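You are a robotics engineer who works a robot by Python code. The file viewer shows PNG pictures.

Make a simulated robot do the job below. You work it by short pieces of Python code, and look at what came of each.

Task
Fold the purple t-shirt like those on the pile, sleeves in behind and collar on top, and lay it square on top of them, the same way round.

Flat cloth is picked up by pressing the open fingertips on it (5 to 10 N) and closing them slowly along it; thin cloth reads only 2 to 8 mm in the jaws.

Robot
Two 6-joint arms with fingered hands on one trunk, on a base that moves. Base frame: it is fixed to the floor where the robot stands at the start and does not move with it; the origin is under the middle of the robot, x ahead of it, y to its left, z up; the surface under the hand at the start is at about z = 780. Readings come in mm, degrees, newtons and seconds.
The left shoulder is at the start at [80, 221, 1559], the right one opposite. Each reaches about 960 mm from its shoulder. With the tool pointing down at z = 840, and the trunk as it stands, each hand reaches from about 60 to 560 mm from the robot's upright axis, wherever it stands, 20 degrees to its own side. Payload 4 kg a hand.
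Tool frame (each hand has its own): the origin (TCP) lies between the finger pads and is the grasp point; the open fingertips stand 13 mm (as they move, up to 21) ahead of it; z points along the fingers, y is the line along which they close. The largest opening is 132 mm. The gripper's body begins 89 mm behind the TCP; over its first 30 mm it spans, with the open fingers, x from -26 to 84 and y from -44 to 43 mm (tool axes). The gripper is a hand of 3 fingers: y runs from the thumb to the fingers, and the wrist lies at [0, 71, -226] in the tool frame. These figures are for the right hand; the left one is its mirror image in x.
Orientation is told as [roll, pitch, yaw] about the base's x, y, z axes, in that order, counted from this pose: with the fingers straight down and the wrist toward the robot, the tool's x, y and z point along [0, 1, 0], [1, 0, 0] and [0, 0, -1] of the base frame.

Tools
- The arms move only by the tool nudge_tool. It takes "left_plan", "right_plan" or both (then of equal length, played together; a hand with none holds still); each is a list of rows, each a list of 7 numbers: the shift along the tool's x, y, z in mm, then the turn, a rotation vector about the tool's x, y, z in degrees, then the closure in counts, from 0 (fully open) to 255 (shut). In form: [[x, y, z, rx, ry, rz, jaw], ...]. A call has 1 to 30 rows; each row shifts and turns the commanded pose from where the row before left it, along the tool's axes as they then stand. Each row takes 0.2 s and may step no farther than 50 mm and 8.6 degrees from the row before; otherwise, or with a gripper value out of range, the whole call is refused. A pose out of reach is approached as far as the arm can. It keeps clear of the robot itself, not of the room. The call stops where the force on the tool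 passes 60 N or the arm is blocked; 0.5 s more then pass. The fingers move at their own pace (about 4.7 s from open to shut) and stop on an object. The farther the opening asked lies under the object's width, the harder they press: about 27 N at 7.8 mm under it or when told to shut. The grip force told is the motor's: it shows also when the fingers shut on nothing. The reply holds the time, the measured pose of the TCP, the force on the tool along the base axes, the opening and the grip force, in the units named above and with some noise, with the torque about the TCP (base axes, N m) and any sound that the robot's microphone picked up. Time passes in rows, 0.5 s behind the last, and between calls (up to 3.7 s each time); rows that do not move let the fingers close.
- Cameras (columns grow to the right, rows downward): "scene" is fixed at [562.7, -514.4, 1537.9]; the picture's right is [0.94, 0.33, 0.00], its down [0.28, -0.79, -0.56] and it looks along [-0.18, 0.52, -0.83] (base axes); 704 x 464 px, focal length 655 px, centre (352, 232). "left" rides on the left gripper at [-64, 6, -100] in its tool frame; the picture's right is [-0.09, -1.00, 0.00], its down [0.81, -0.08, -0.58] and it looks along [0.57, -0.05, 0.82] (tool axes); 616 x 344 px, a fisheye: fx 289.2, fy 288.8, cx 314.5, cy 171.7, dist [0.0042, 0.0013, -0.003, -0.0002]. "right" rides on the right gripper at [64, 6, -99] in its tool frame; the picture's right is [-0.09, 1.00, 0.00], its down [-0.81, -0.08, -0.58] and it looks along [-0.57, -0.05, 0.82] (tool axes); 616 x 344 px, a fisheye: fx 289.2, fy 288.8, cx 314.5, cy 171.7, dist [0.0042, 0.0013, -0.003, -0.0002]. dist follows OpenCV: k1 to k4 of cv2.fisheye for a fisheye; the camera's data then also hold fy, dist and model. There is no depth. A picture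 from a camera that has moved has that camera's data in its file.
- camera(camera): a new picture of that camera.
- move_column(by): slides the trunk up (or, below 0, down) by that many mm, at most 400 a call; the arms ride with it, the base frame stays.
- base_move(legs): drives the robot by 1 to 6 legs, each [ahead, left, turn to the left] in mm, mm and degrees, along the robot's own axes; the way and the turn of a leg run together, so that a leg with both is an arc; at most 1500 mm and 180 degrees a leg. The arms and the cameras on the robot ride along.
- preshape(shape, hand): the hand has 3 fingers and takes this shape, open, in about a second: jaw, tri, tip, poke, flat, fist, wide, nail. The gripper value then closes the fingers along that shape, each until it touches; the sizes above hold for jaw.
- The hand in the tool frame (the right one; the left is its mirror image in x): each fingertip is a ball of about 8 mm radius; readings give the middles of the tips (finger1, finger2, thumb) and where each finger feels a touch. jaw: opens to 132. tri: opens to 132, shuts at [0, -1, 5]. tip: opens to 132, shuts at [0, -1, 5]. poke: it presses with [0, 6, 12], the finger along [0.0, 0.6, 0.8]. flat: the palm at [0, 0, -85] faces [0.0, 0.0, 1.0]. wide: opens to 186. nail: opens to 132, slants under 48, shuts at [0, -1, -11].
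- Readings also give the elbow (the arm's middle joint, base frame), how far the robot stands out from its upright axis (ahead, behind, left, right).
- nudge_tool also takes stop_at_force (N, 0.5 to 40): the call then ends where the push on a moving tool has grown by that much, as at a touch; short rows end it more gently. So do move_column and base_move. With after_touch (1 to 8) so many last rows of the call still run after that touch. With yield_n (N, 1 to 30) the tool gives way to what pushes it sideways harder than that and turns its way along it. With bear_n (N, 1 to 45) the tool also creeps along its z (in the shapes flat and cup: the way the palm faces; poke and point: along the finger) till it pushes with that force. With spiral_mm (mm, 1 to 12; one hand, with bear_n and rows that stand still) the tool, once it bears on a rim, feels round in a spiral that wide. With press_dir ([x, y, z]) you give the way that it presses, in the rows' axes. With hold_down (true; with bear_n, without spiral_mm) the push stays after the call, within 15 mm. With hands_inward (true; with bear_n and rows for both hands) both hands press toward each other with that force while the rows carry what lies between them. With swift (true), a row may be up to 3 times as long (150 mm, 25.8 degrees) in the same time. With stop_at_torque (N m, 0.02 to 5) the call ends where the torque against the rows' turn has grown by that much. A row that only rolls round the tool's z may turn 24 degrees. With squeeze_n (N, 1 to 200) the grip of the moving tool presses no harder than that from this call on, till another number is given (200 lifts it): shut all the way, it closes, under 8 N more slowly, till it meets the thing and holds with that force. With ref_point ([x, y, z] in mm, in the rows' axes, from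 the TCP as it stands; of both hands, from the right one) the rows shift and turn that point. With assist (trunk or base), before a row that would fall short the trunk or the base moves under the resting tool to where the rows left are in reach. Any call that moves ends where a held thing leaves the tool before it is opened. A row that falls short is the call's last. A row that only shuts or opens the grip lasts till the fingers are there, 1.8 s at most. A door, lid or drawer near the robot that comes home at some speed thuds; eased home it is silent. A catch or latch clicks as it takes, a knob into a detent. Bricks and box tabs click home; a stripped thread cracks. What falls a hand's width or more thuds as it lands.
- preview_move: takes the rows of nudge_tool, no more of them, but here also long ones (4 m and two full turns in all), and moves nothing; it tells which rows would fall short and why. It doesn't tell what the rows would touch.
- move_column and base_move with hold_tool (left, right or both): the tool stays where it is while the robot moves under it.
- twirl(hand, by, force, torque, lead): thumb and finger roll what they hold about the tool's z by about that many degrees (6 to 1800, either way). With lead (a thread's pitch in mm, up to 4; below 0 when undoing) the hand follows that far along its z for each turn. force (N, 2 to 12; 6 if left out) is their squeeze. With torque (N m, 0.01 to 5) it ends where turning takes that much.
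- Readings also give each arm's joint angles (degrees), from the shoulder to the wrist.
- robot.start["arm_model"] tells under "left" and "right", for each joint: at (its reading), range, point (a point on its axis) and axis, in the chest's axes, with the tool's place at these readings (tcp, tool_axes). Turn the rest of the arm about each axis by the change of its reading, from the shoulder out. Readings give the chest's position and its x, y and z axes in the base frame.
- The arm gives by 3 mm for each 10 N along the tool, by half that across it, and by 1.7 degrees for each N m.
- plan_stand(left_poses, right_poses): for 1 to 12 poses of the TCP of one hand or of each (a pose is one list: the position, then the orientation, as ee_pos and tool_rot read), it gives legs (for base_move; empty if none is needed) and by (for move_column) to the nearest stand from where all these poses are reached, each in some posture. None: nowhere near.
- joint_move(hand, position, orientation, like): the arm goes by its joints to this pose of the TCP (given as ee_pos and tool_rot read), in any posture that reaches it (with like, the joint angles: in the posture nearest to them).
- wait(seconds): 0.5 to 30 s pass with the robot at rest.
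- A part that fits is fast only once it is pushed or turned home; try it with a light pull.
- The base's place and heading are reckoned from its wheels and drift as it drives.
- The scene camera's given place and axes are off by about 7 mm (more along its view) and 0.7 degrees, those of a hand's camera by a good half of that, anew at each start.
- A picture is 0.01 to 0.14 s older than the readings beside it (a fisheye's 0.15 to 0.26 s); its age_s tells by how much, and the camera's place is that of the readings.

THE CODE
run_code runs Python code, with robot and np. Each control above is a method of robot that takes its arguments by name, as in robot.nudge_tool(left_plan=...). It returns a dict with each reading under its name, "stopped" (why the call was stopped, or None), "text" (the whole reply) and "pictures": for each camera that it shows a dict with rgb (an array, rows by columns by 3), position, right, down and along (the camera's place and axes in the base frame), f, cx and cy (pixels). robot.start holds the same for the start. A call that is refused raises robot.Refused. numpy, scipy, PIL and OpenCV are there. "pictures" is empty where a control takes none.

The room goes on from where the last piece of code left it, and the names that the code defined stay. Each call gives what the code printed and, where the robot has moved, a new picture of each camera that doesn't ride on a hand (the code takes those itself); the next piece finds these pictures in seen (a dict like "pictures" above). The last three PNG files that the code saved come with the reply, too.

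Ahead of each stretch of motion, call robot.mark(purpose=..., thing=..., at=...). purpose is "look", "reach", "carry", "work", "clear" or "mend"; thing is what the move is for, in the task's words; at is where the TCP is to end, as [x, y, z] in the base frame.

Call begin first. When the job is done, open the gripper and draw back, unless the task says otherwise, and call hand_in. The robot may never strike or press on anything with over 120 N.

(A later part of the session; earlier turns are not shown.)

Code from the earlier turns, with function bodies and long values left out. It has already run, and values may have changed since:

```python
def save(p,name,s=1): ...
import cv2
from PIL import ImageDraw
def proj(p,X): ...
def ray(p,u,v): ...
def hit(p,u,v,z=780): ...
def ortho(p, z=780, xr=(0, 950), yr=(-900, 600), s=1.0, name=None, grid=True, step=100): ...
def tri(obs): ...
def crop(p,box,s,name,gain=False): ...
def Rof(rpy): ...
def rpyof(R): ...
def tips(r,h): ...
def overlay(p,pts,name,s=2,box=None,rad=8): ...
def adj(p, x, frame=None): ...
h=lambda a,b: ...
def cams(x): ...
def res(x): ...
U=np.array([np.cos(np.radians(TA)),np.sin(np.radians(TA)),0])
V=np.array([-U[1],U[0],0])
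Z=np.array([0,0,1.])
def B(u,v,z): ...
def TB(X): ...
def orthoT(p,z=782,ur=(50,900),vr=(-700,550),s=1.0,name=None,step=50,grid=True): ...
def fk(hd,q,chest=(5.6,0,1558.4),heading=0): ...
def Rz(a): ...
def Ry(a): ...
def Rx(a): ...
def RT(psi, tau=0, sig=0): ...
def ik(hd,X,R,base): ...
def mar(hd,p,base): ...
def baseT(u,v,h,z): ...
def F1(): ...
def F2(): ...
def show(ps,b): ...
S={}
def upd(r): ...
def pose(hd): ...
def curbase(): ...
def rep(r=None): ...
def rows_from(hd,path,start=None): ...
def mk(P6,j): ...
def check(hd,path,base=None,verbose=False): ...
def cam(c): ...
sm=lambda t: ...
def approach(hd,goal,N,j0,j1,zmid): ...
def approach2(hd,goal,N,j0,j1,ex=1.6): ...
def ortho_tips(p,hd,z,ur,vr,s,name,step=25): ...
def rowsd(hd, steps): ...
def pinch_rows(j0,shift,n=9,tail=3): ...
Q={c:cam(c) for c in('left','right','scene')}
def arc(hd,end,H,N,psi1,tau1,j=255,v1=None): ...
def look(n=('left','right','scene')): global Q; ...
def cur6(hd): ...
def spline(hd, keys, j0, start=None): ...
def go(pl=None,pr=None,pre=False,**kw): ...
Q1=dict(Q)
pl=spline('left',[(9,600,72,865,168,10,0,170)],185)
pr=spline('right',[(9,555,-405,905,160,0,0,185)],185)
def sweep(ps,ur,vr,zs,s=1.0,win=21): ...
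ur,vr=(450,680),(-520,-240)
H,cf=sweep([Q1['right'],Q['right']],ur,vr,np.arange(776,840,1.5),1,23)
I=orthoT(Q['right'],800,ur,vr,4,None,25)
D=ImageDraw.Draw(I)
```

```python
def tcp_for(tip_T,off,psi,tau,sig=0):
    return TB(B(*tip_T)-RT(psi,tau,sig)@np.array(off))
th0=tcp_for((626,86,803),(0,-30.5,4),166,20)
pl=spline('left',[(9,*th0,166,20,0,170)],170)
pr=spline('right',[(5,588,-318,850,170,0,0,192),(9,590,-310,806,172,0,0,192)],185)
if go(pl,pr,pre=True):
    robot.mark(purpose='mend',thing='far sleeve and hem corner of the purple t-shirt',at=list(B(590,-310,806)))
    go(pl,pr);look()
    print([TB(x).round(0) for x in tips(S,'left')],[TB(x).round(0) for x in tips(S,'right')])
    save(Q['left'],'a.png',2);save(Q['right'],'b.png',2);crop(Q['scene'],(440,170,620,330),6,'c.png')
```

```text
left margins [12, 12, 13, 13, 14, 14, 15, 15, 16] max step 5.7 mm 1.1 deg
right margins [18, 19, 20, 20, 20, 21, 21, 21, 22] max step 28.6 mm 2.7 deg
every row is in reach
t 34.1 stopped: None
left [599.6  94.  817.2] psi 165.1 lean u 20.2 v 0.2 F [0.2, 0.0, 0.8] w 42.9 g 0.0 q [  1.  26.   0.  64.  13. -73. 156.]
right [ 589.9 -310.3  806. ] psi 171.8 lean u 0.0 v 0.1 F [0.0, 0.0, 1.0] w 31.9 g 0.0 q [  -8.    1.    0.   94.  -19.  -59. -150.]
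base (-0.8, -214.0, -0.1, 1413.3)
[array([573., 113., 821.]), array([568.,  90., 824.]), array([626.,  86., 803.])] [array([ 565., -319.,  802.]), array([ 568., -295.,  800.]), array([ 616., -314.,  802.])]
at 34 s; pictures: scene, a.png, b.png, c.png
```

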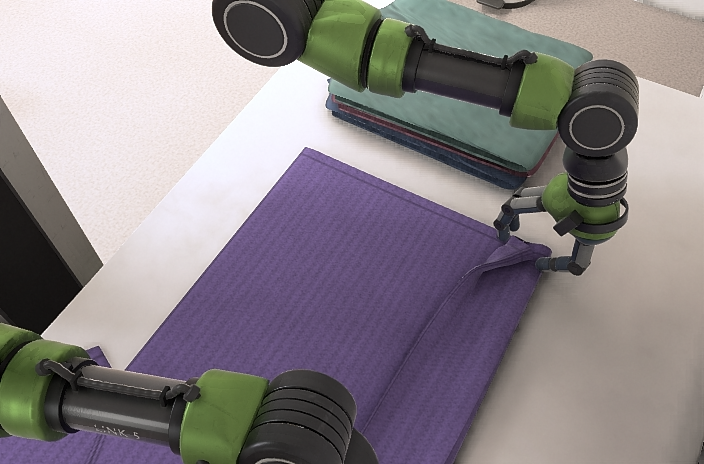

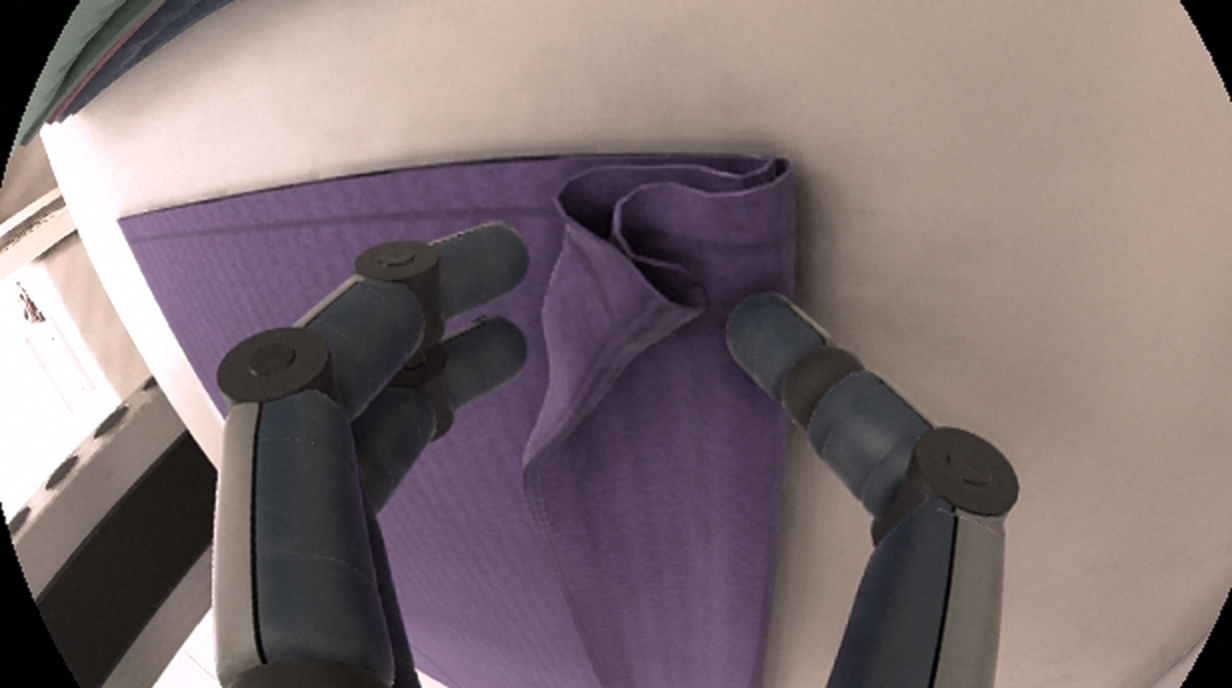

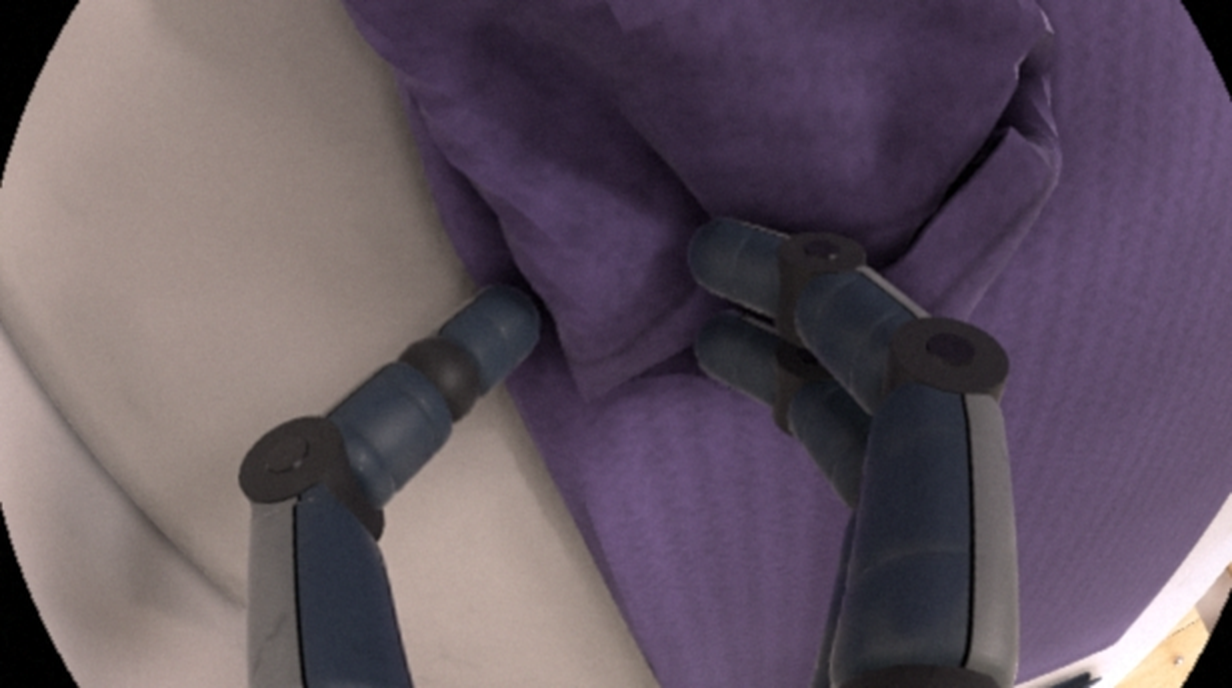

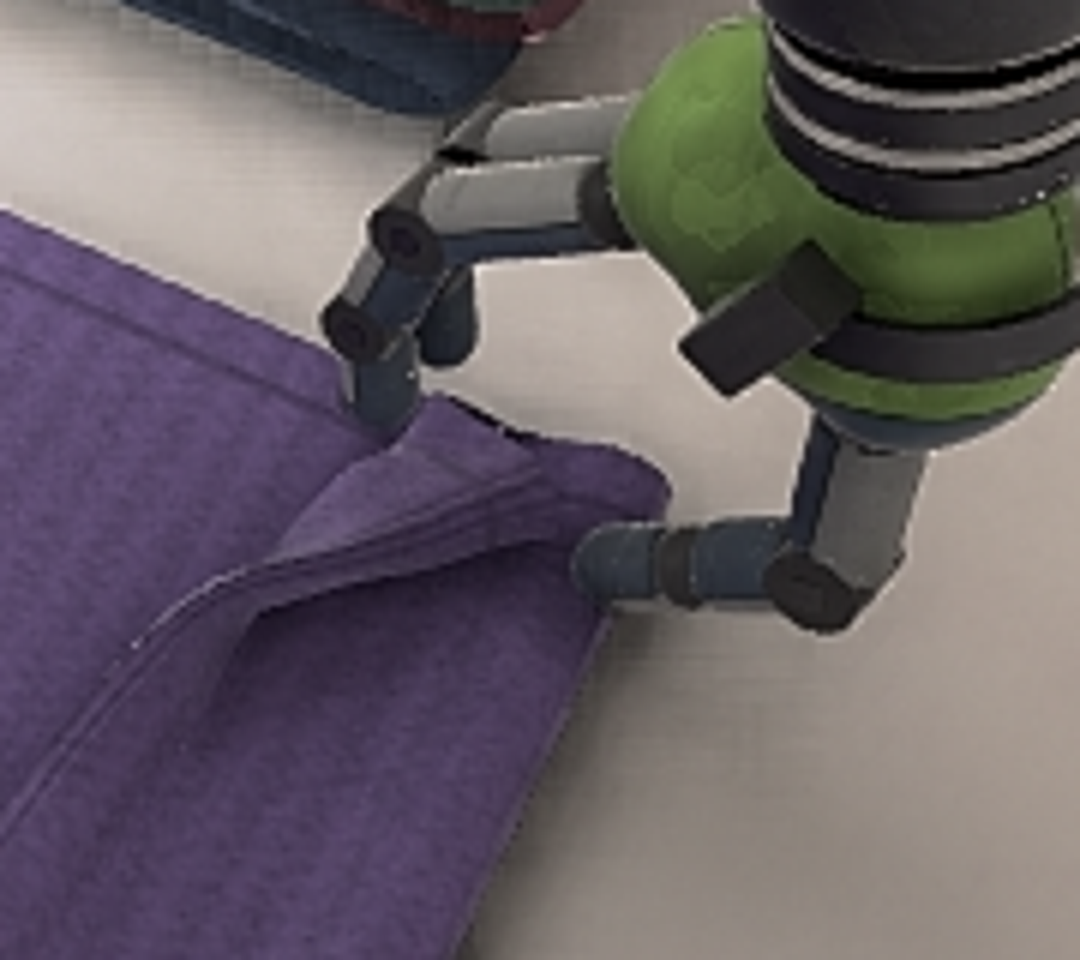

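```python
tf=lambda *p:tcp_for(p,(0,-30.5,4),165,20)
pl=spline('left',[(3,*tf(600,86,800),165,20,0,170),(7,*tf(550,92,803),165,20,0,170),(10,*tf(512,96,812),165,20,0,170),(13,*tf(470,98,850),165,20,0,170)],170)
pr=spline('right',[(2,590,-310,802.5,171.8,0,0,204),(8,588,-310,800,171.8,0,0,255),(13,588,-310,800,171.8,0,0,255)],192)
if go(pl,pr,pre=True):
    robot.mark(purpose='mend',thing='far sleeve and hem corner of the purple t-shirt',at=list(B(588,-310,800)))
    go(pl,pr);look()
    print(S['right_fingertips'])
    save(Q['left'],'a.png',2);save(Q['right'],'b.png',2)
```

```text
left margins [17, 17, 17, 17, 17, 18, 18, 18, 19, 19, 19, 19, 19] max step 22.0 mm 0.5 deg
right margins [22, 22, 22, 22, 22, 22, 22, 22, 22, 22, 22, 22, 22] max step 2.1 mm 0.1 deg
every row is in reach
t 37.3 stopped: None
left [442.6 105.6 863.4] psi 164.2 lean u 19.5 v 0.2 F [0.8, 0.2, -0.4] w 43.3 g 0.0 q [  7.   2.   0. 104.  14. -90. 154.]
right [ 588.1 -310.2  800.7] psi 171.8 lean u 0.0 v 0.1 F [0.3, -0.4, 1.7] w 11.8 g 27.0 q [  -8.    1.    0.   93.  -19.  -59. -150.]
base (-0.8, -214.0, -0.1, 1413.3)
[[12.0, 7.3, 2.6], [-11.9, 6.8, 3.5], [0.1, -5.0, -0.4]]
at 37 s; pictures: scene, a.png, b.png
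```

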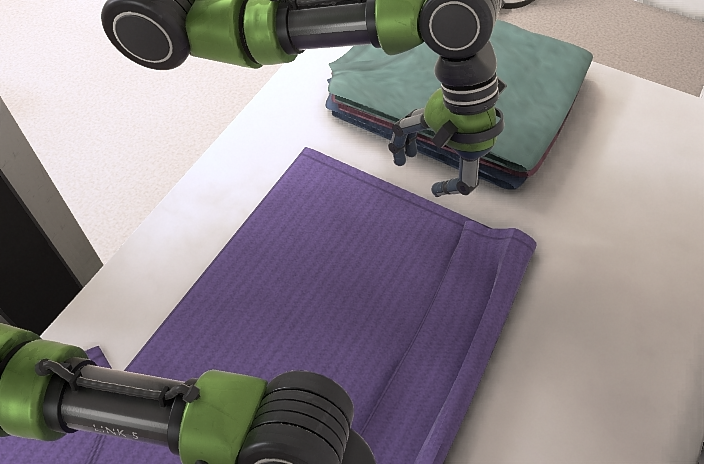

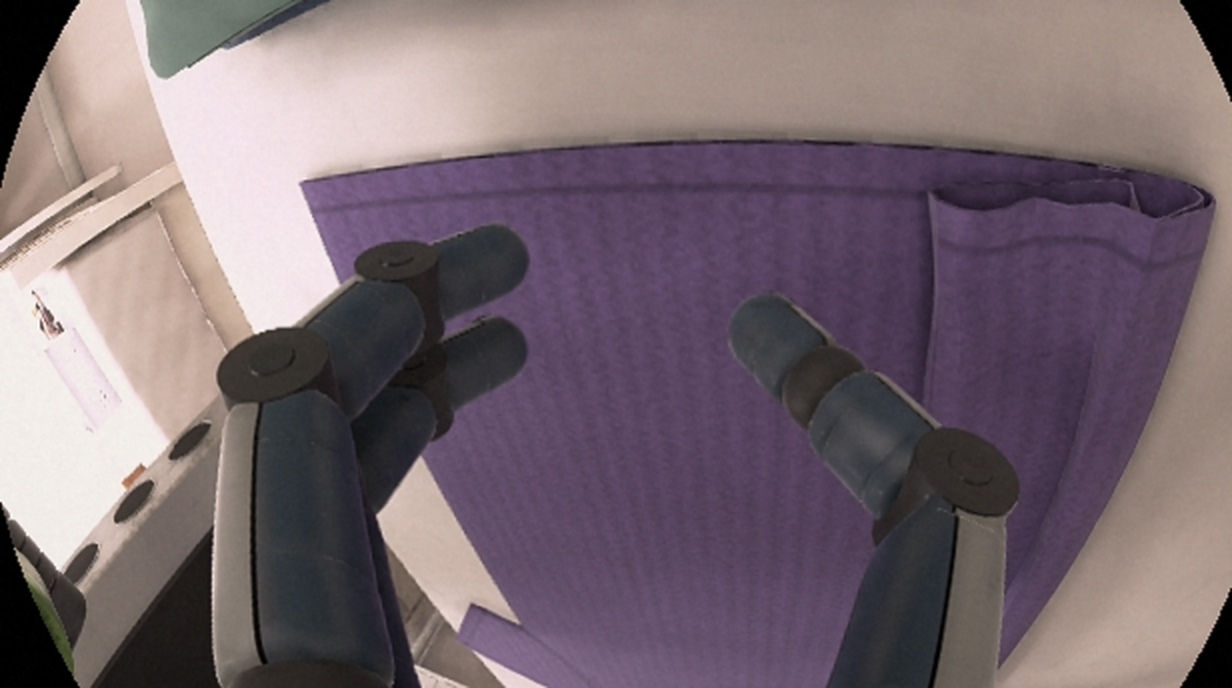

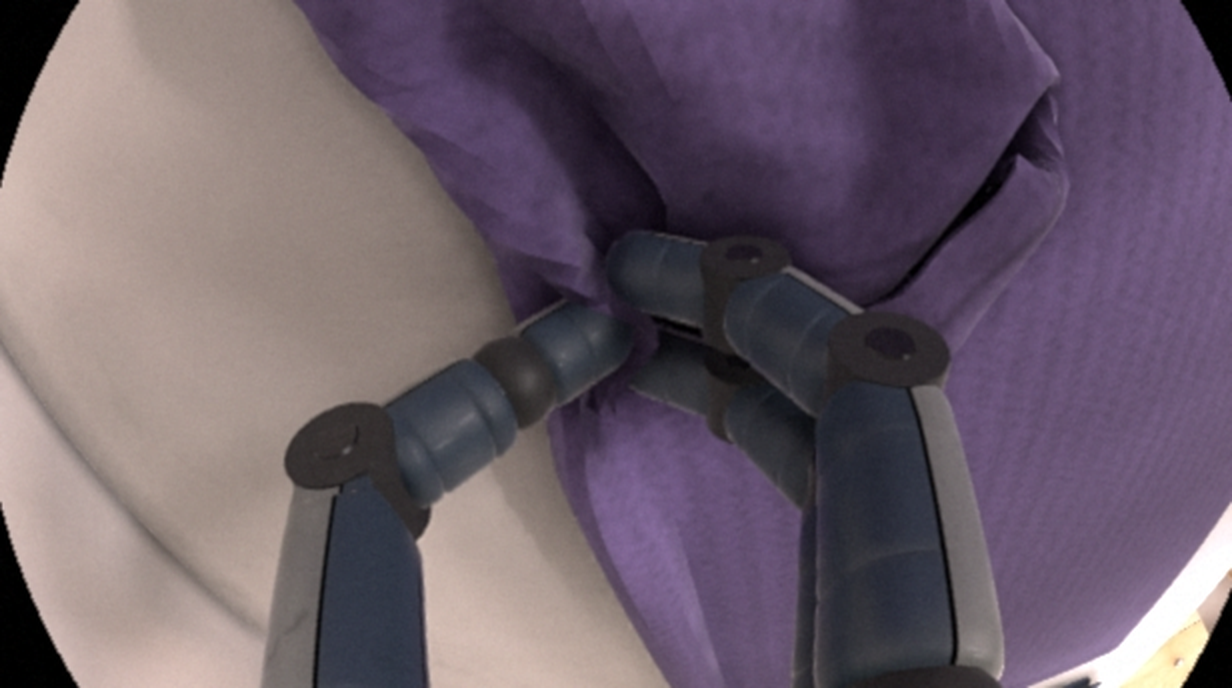

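```python
pr=spline('right',[(5,580,-314,828,172,0,0,255)],255)
robot.mark(purpose='mend',thing='far sleeve of the purple t-shirt',at=list(B(415,-408,808)))
go(None,pr);look()
save(Q['left'],'a.png',2);save(Q['right'],'b.png',2);orthoT(Q['scene'],786,(150,850),(-350,250),1.5,'c.png')
```

```text
t 38.8 stopped: None
left [442.7 105.5 863.5] psi 164.2 lean u 19.6 v 0.2 F [0.8, 0.2, -0.3] w 43.3 g 0.1 q [  7.   2.   0. 104.  14. -90. 154.]
right [ 579.3 -314.3  827.7] psi 171.8 lean u 0.0 v 0.1 F [0.2, 0.4, -0.4] w 8.0 g 26.6 q [  -8.   -0.    0.   99.  -18.  -63. -152.]
base (-0.8, -214.0, -0.1, 1413.3)
at 39 s; pictures: scene, a.png, b.png, c.png
```

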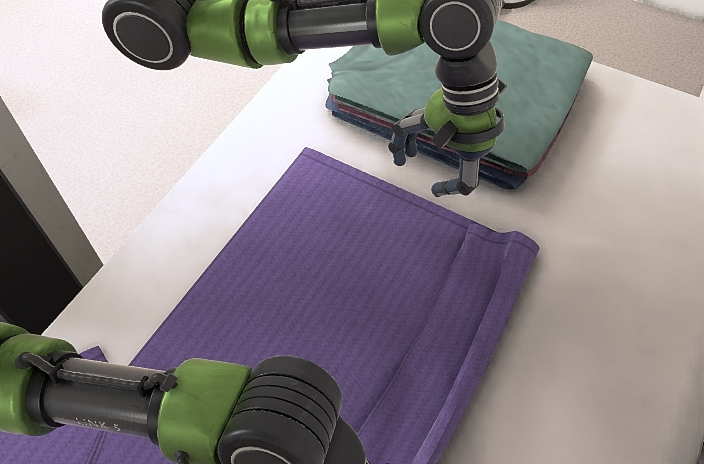

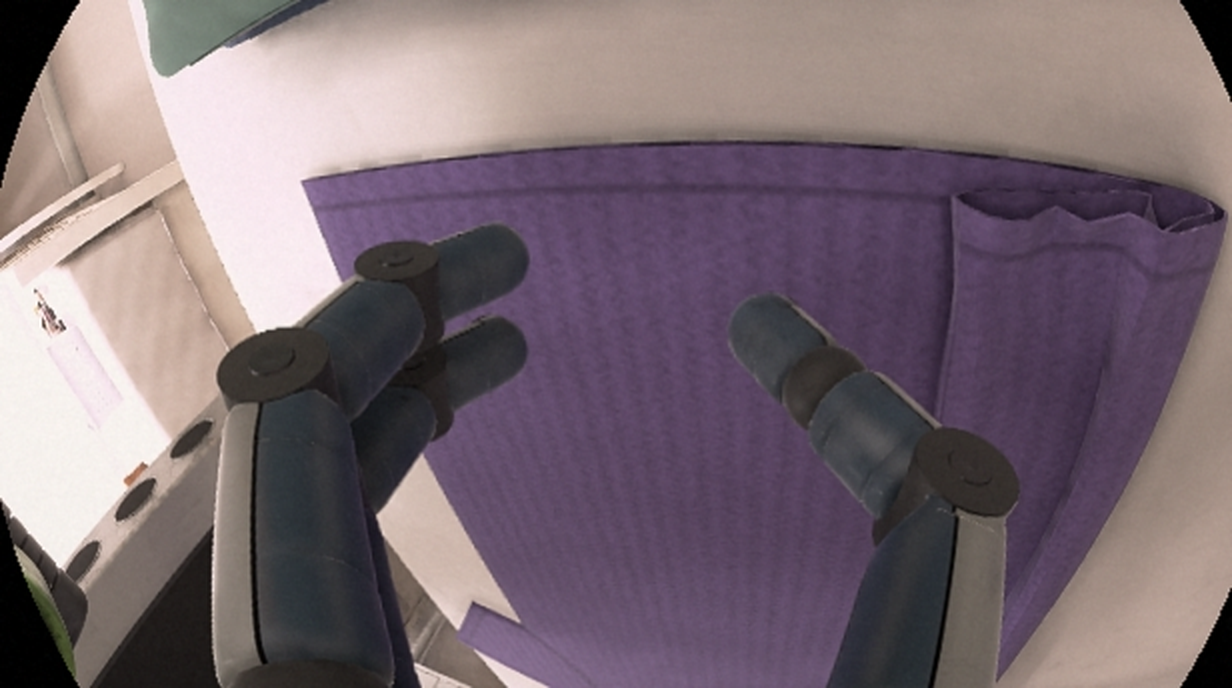

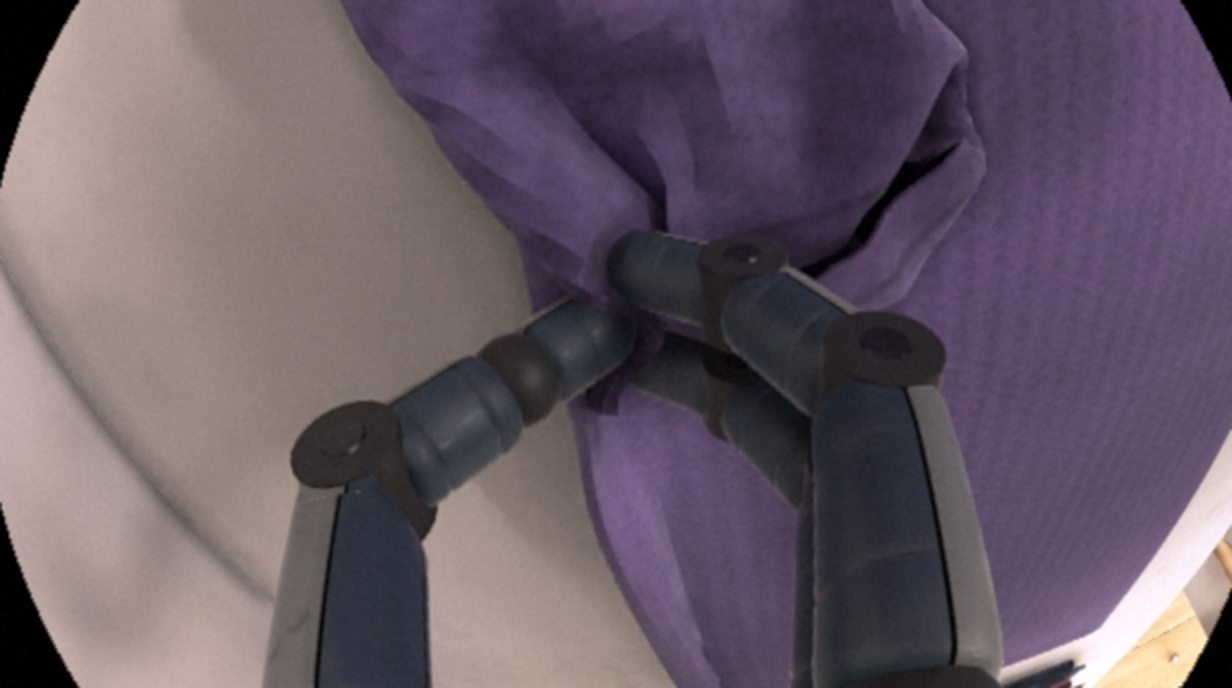

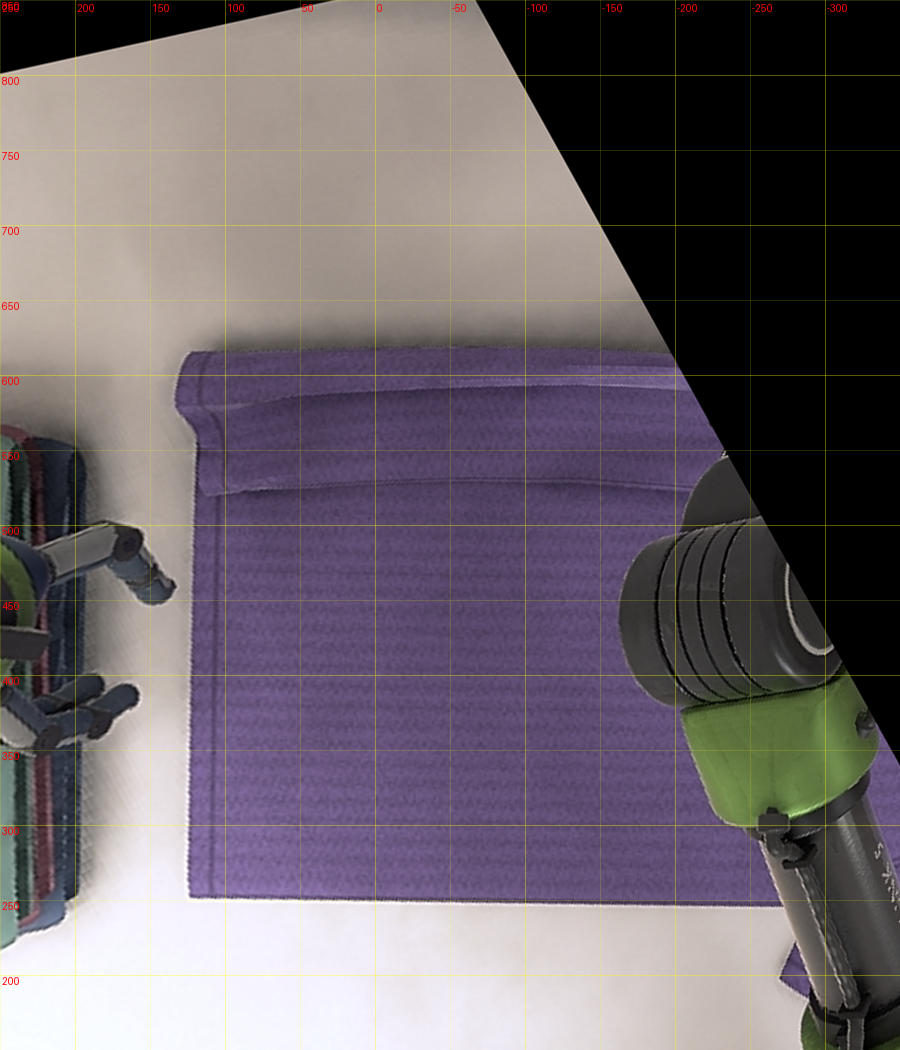

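```python
pr=spline('right',[(4,606,-310,805,172,0,0,255),(5,606,-310,805,172,0,0,240),(8,604,-311,807,172,0,0,195),(12,598,-335,850,172,0,0,190)],255)
robot.mark(purpose='mend',thing='far sleeve of the purple t-shirt',at=list(B(598,-335,850)))
go(None,pr);look()
save(Q['right'],'b.png',2);orthoT(Q['scene'],786,(150,850),(-350,250),1.5,'c.png');orthoT(Q['right'],800,(430,700),(-480,-150),3.5,'a.png',25)
```

```text
t 42.1 stopped: None
left [442.6 105.4 863.6] psi 164.2 lean u 19.6 v 0.2 F [0.6, 0.2, -0.3] w 43.3 g 0.0 q [  7.   2.   0. 104.  14. -90. 154.]
right [ 598.  -335.1  850.4] psi 172.3 lean u -0.2 v -0.2 F [0.8, 0.0, -0.5] w 31.2 g 0.0 q [  -4.    2.    0.  101.  -15.  -65. -157.]
base (-0.8, -214.0, -0.1, 1413.3)
at 42 s; pictures: scene, b.png, c.png, a.png
```

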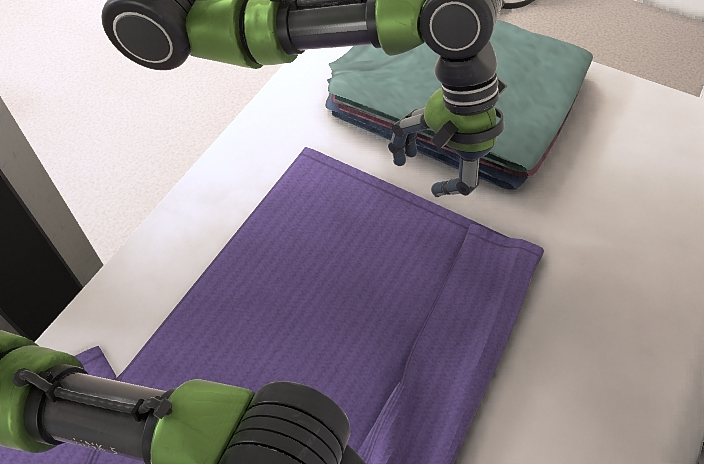

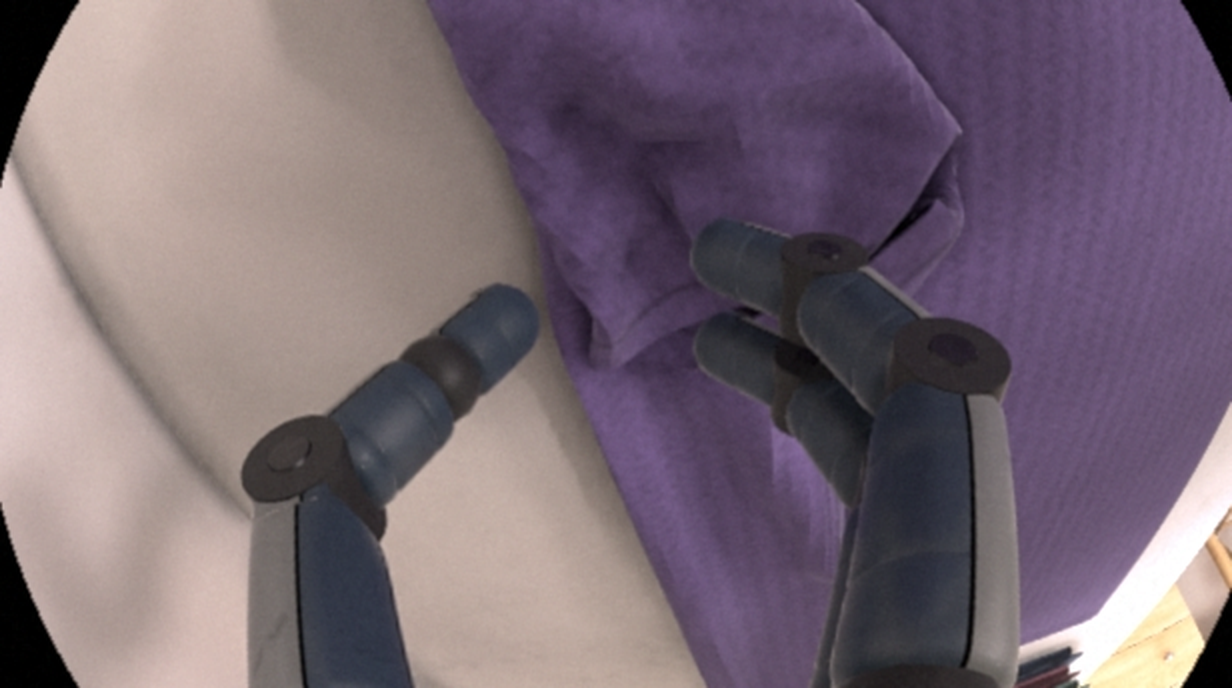

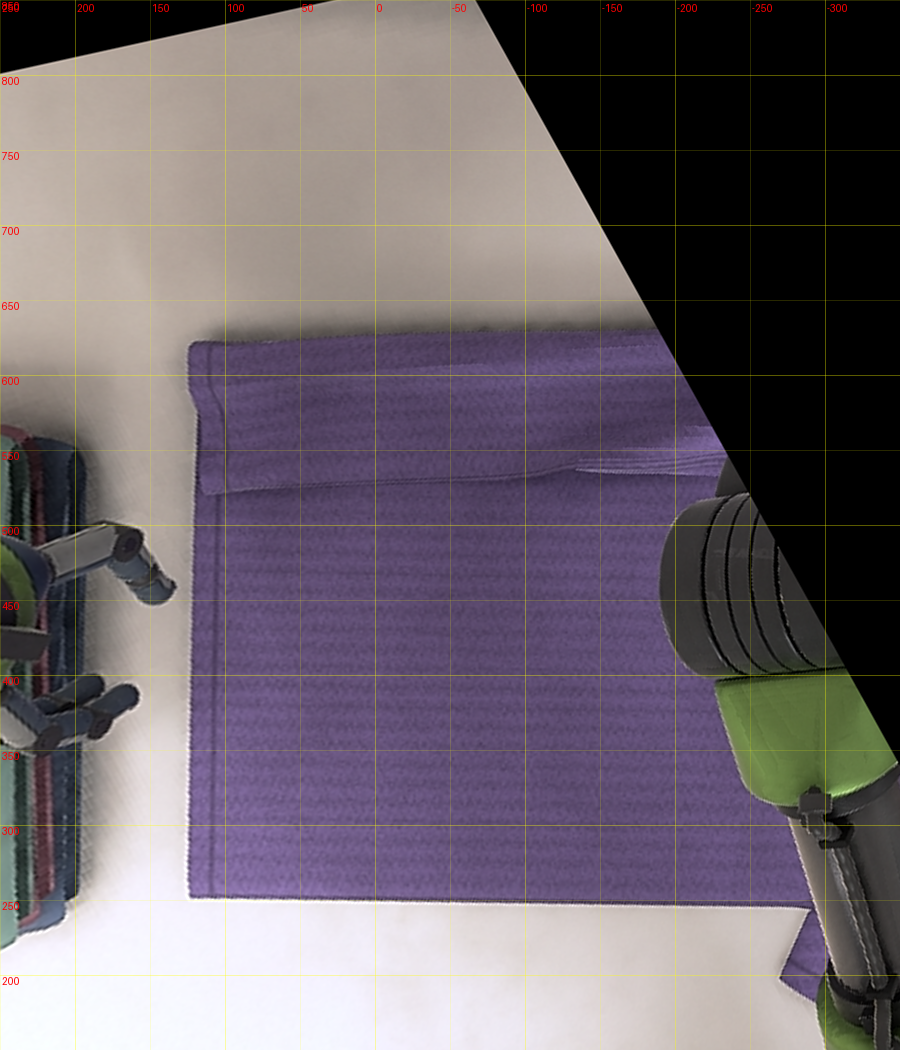

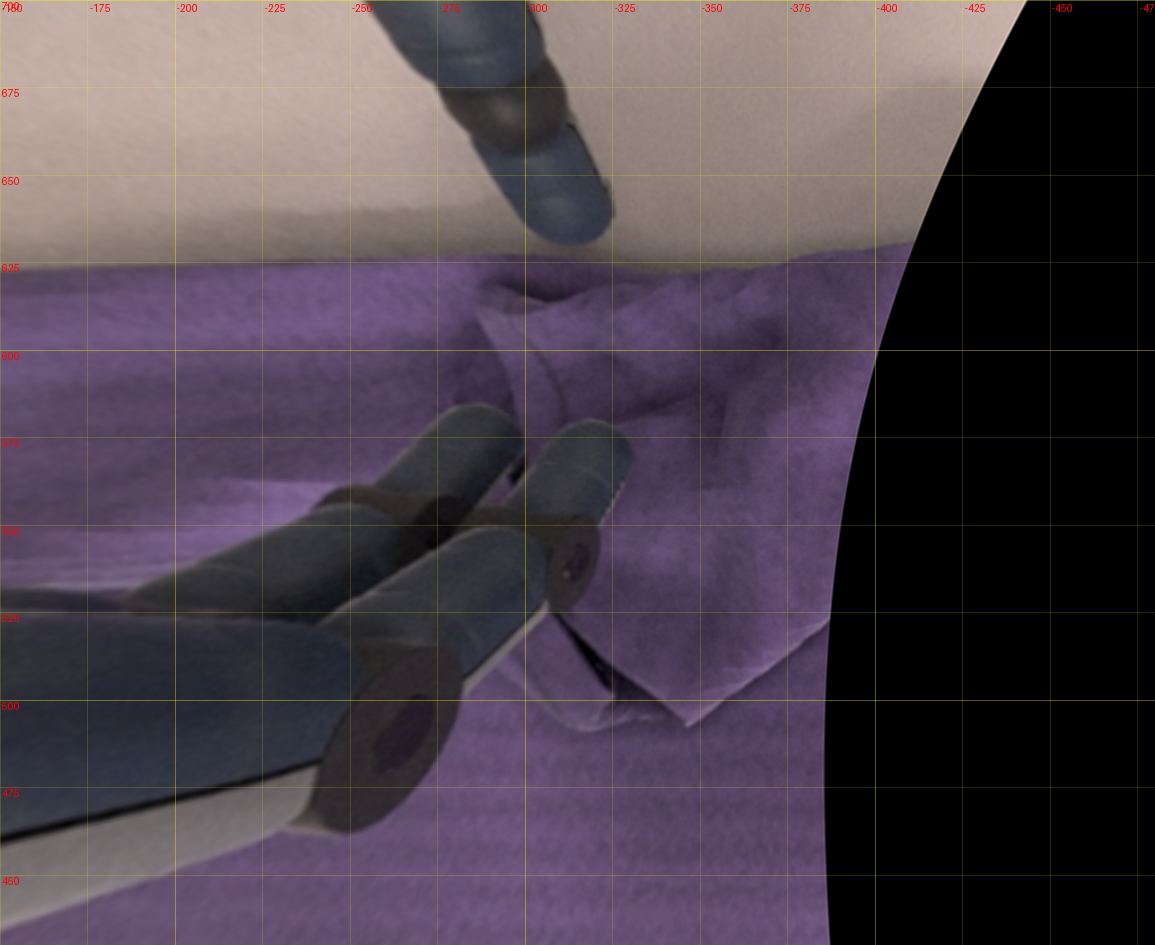

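```python
Q2=dict(Q)
pr=spline('right',[(4,606,-362,838,172,0,0,190)],190)
go(None,pr);look()
ur,vr=(520,660),(-420,-240)
def hmap(ps,ur,vr,zs,z0,name,win=15,st=9,s=6):
    H,cf=sweep(ps,ur,vr,zs,2,win*2+1)
    I=orthoT(ps[-1],z0,ur,vr,s,None,25);D=ImageDraw.Draw(I)
    for i in range(8,H.shape[0],st*2):
        for j in range(8,H.shape[1],st*2):
            if cf[i,j]>.6: D.text((j*s/2-8,i*s/2-5),'%d'%H[i,j],fill=(255,255,255) if cf[i,j]>.75 else (0,255,255))
    I.save(name)
hmap([Q2['right'],Q['right']],ur,vr,np.arange(780,835,1.),808,'a.png')
save(Q['right'],'b.png',2)
```

```text
t 43.4 stopped: None
left [442.7 105.3 863.6] psi 164.2 lean u 19.6 v 0.2 F [0.7, 0.4, -0.3] w 43.3 g 0.2 q [  7.   2.   0. 104.  14. -90. 154.]
right [ 606.5 -362.   837.9] psi 171.8 lean u 0.3 v 0.1 F [0.1, 0.7, -0.5] w 31.2 g 0.2 q [  -0.    2.    0.   98.  -13.  -62. -160.]
base (-0.8, -214.0, -0.1, 1413.3)
at 43 s; pictures: scene, a.png, b.png
```

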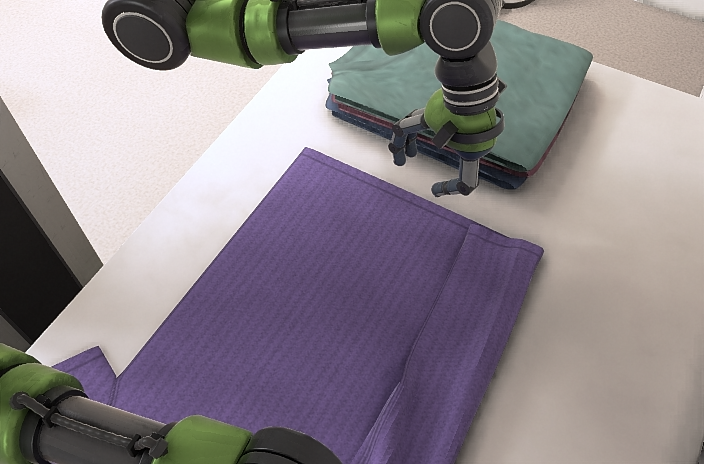

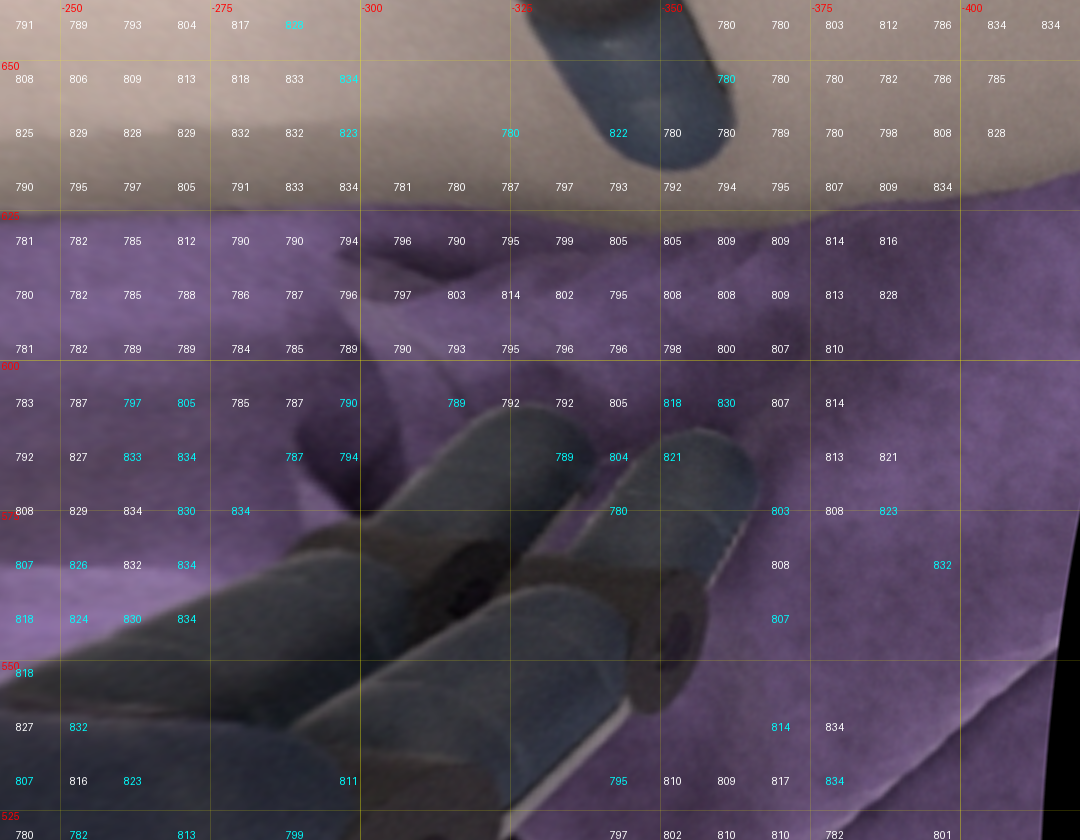

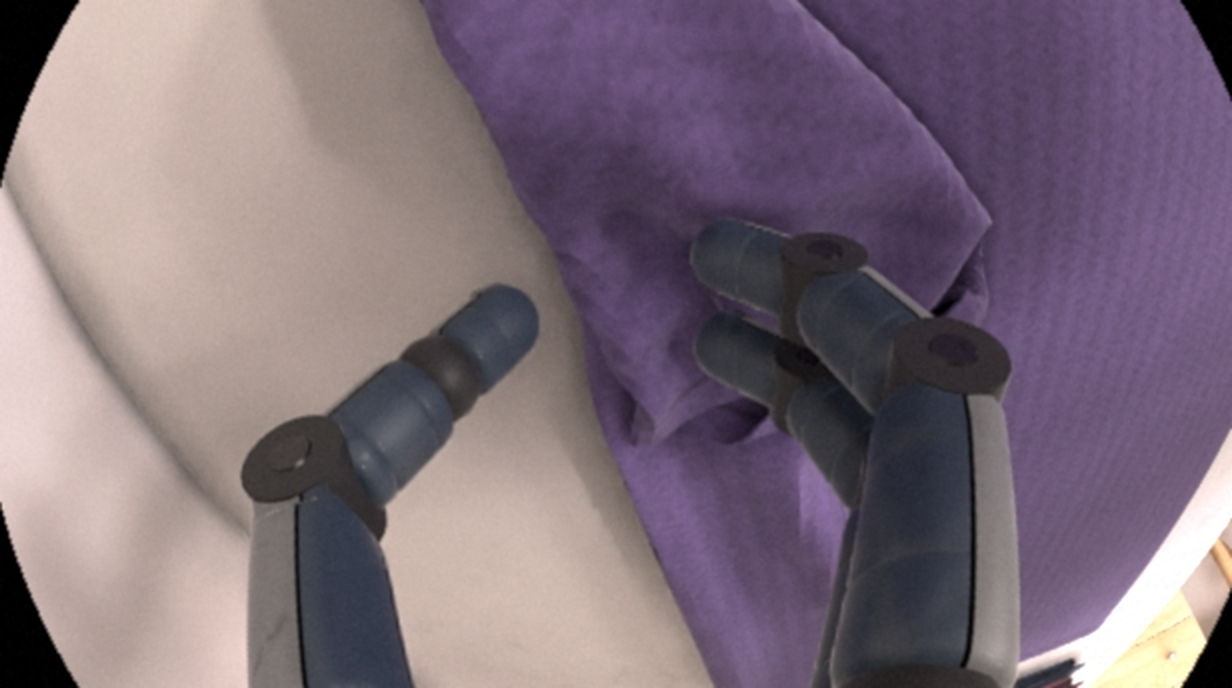

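```python
pr=spline('right',[(3,607,-360,815,172,0,0,190),(9,605,-360,812,172,0,0,255),(11,605,-360,812,172,0,0,255),(15,590,-366,842,173,0,0,255)],190)
robot.mark(purpose='mend',thing='far sleeve of the purple t-shirt',at=list(B(590,-366,842)))
go(None,pr);look()
save(Q['right'],'b.png',2);print(S['right_fingertips'])
```

```text
t 47.7 stopped: None
left [442.6 105.4 863.5] psi 164.2 lean u 19.6 v 0.2 F [0.7, 0.5, -0.4] w 43.3 g 0.1 q [  7.   2.   0. 104.  14. -90. 154.]
right [ 589.7 -366.5  842. ] psi 172.9 lean u -0.0 v -0.1 F [0.5, 0.1, -0.4] w 7.6 g 27.1 q [   0.   -1.    0.  102.  -11.  -63. -162.]
base (-0.8, -214.0, -0.1, 1413.3)
[[11.9, 6.9, 3.1], [-11.1, 7.7, 2.6], [0.3, -3.1, -1.6]]
at 48 s; pictures: scene, b.png
```

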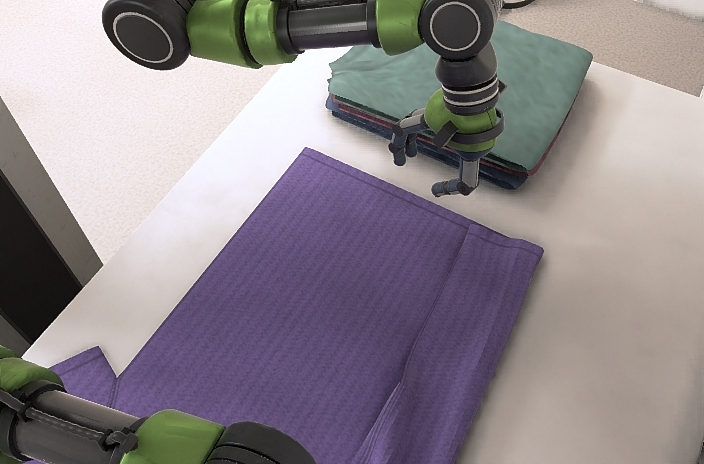

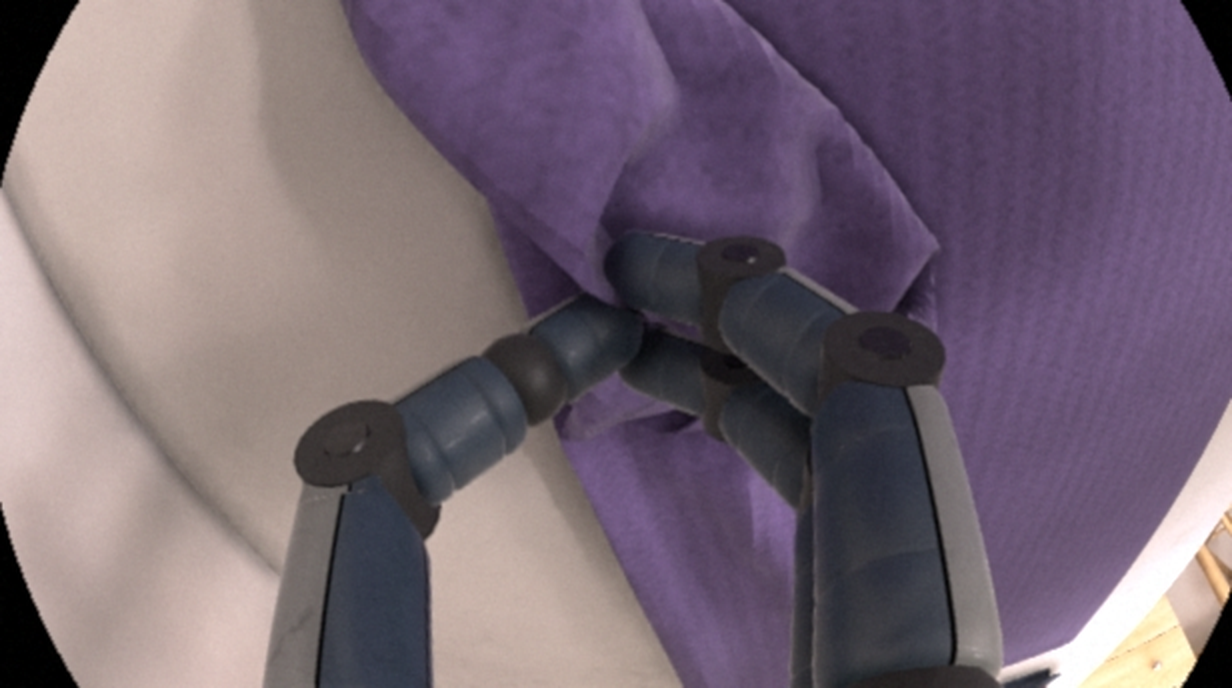

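```python
pr=spline('right',[(4,555,-385,876,172,-5,0,255),(8,505,-415,862,170,-15,0,255),(13,468,-434,812,168,-25,0,255)],255)
if go(None,pr,pre=True):
    robot.mark(purpose='mend',thing='far sleeve of the purple t-shirt',at=list(B(468,-434,812)))
    go(None,pr);look()
    save(Q['right'],'b.png',2);orthoT(Q['right'],795,(350,720),(-560,-150),3,'a.png',25)
```

```text
right margins [9, 9, 9, 9, 9, 10, 10, 11, 12, 14, 15, 18, 22] max step 16.3 mm 2.8 deg
every row is in reach
t 55.1 stopped: None
left [442.7 105.5 863.6] psi 164.2 lean u 19.6 v 0.2 F [0.9, 0.4, -0.2] w 43.3 g 0.0 q [  6.   2.   0. 104.  14. -90. 154.]
right [ 468.7 -433.2  811.7] psi 167.1 lean u -24.9 v -0.1 F [-0.2, -0.1, 0.2] w 7.2 g 27.1 q [  10.  -32.    0.  114.  -20.  -18. -152.]
base (-0.8, -214.0, -0.1, 1413.3)
at 55 s; pictures: scene, b.png, a.png
```

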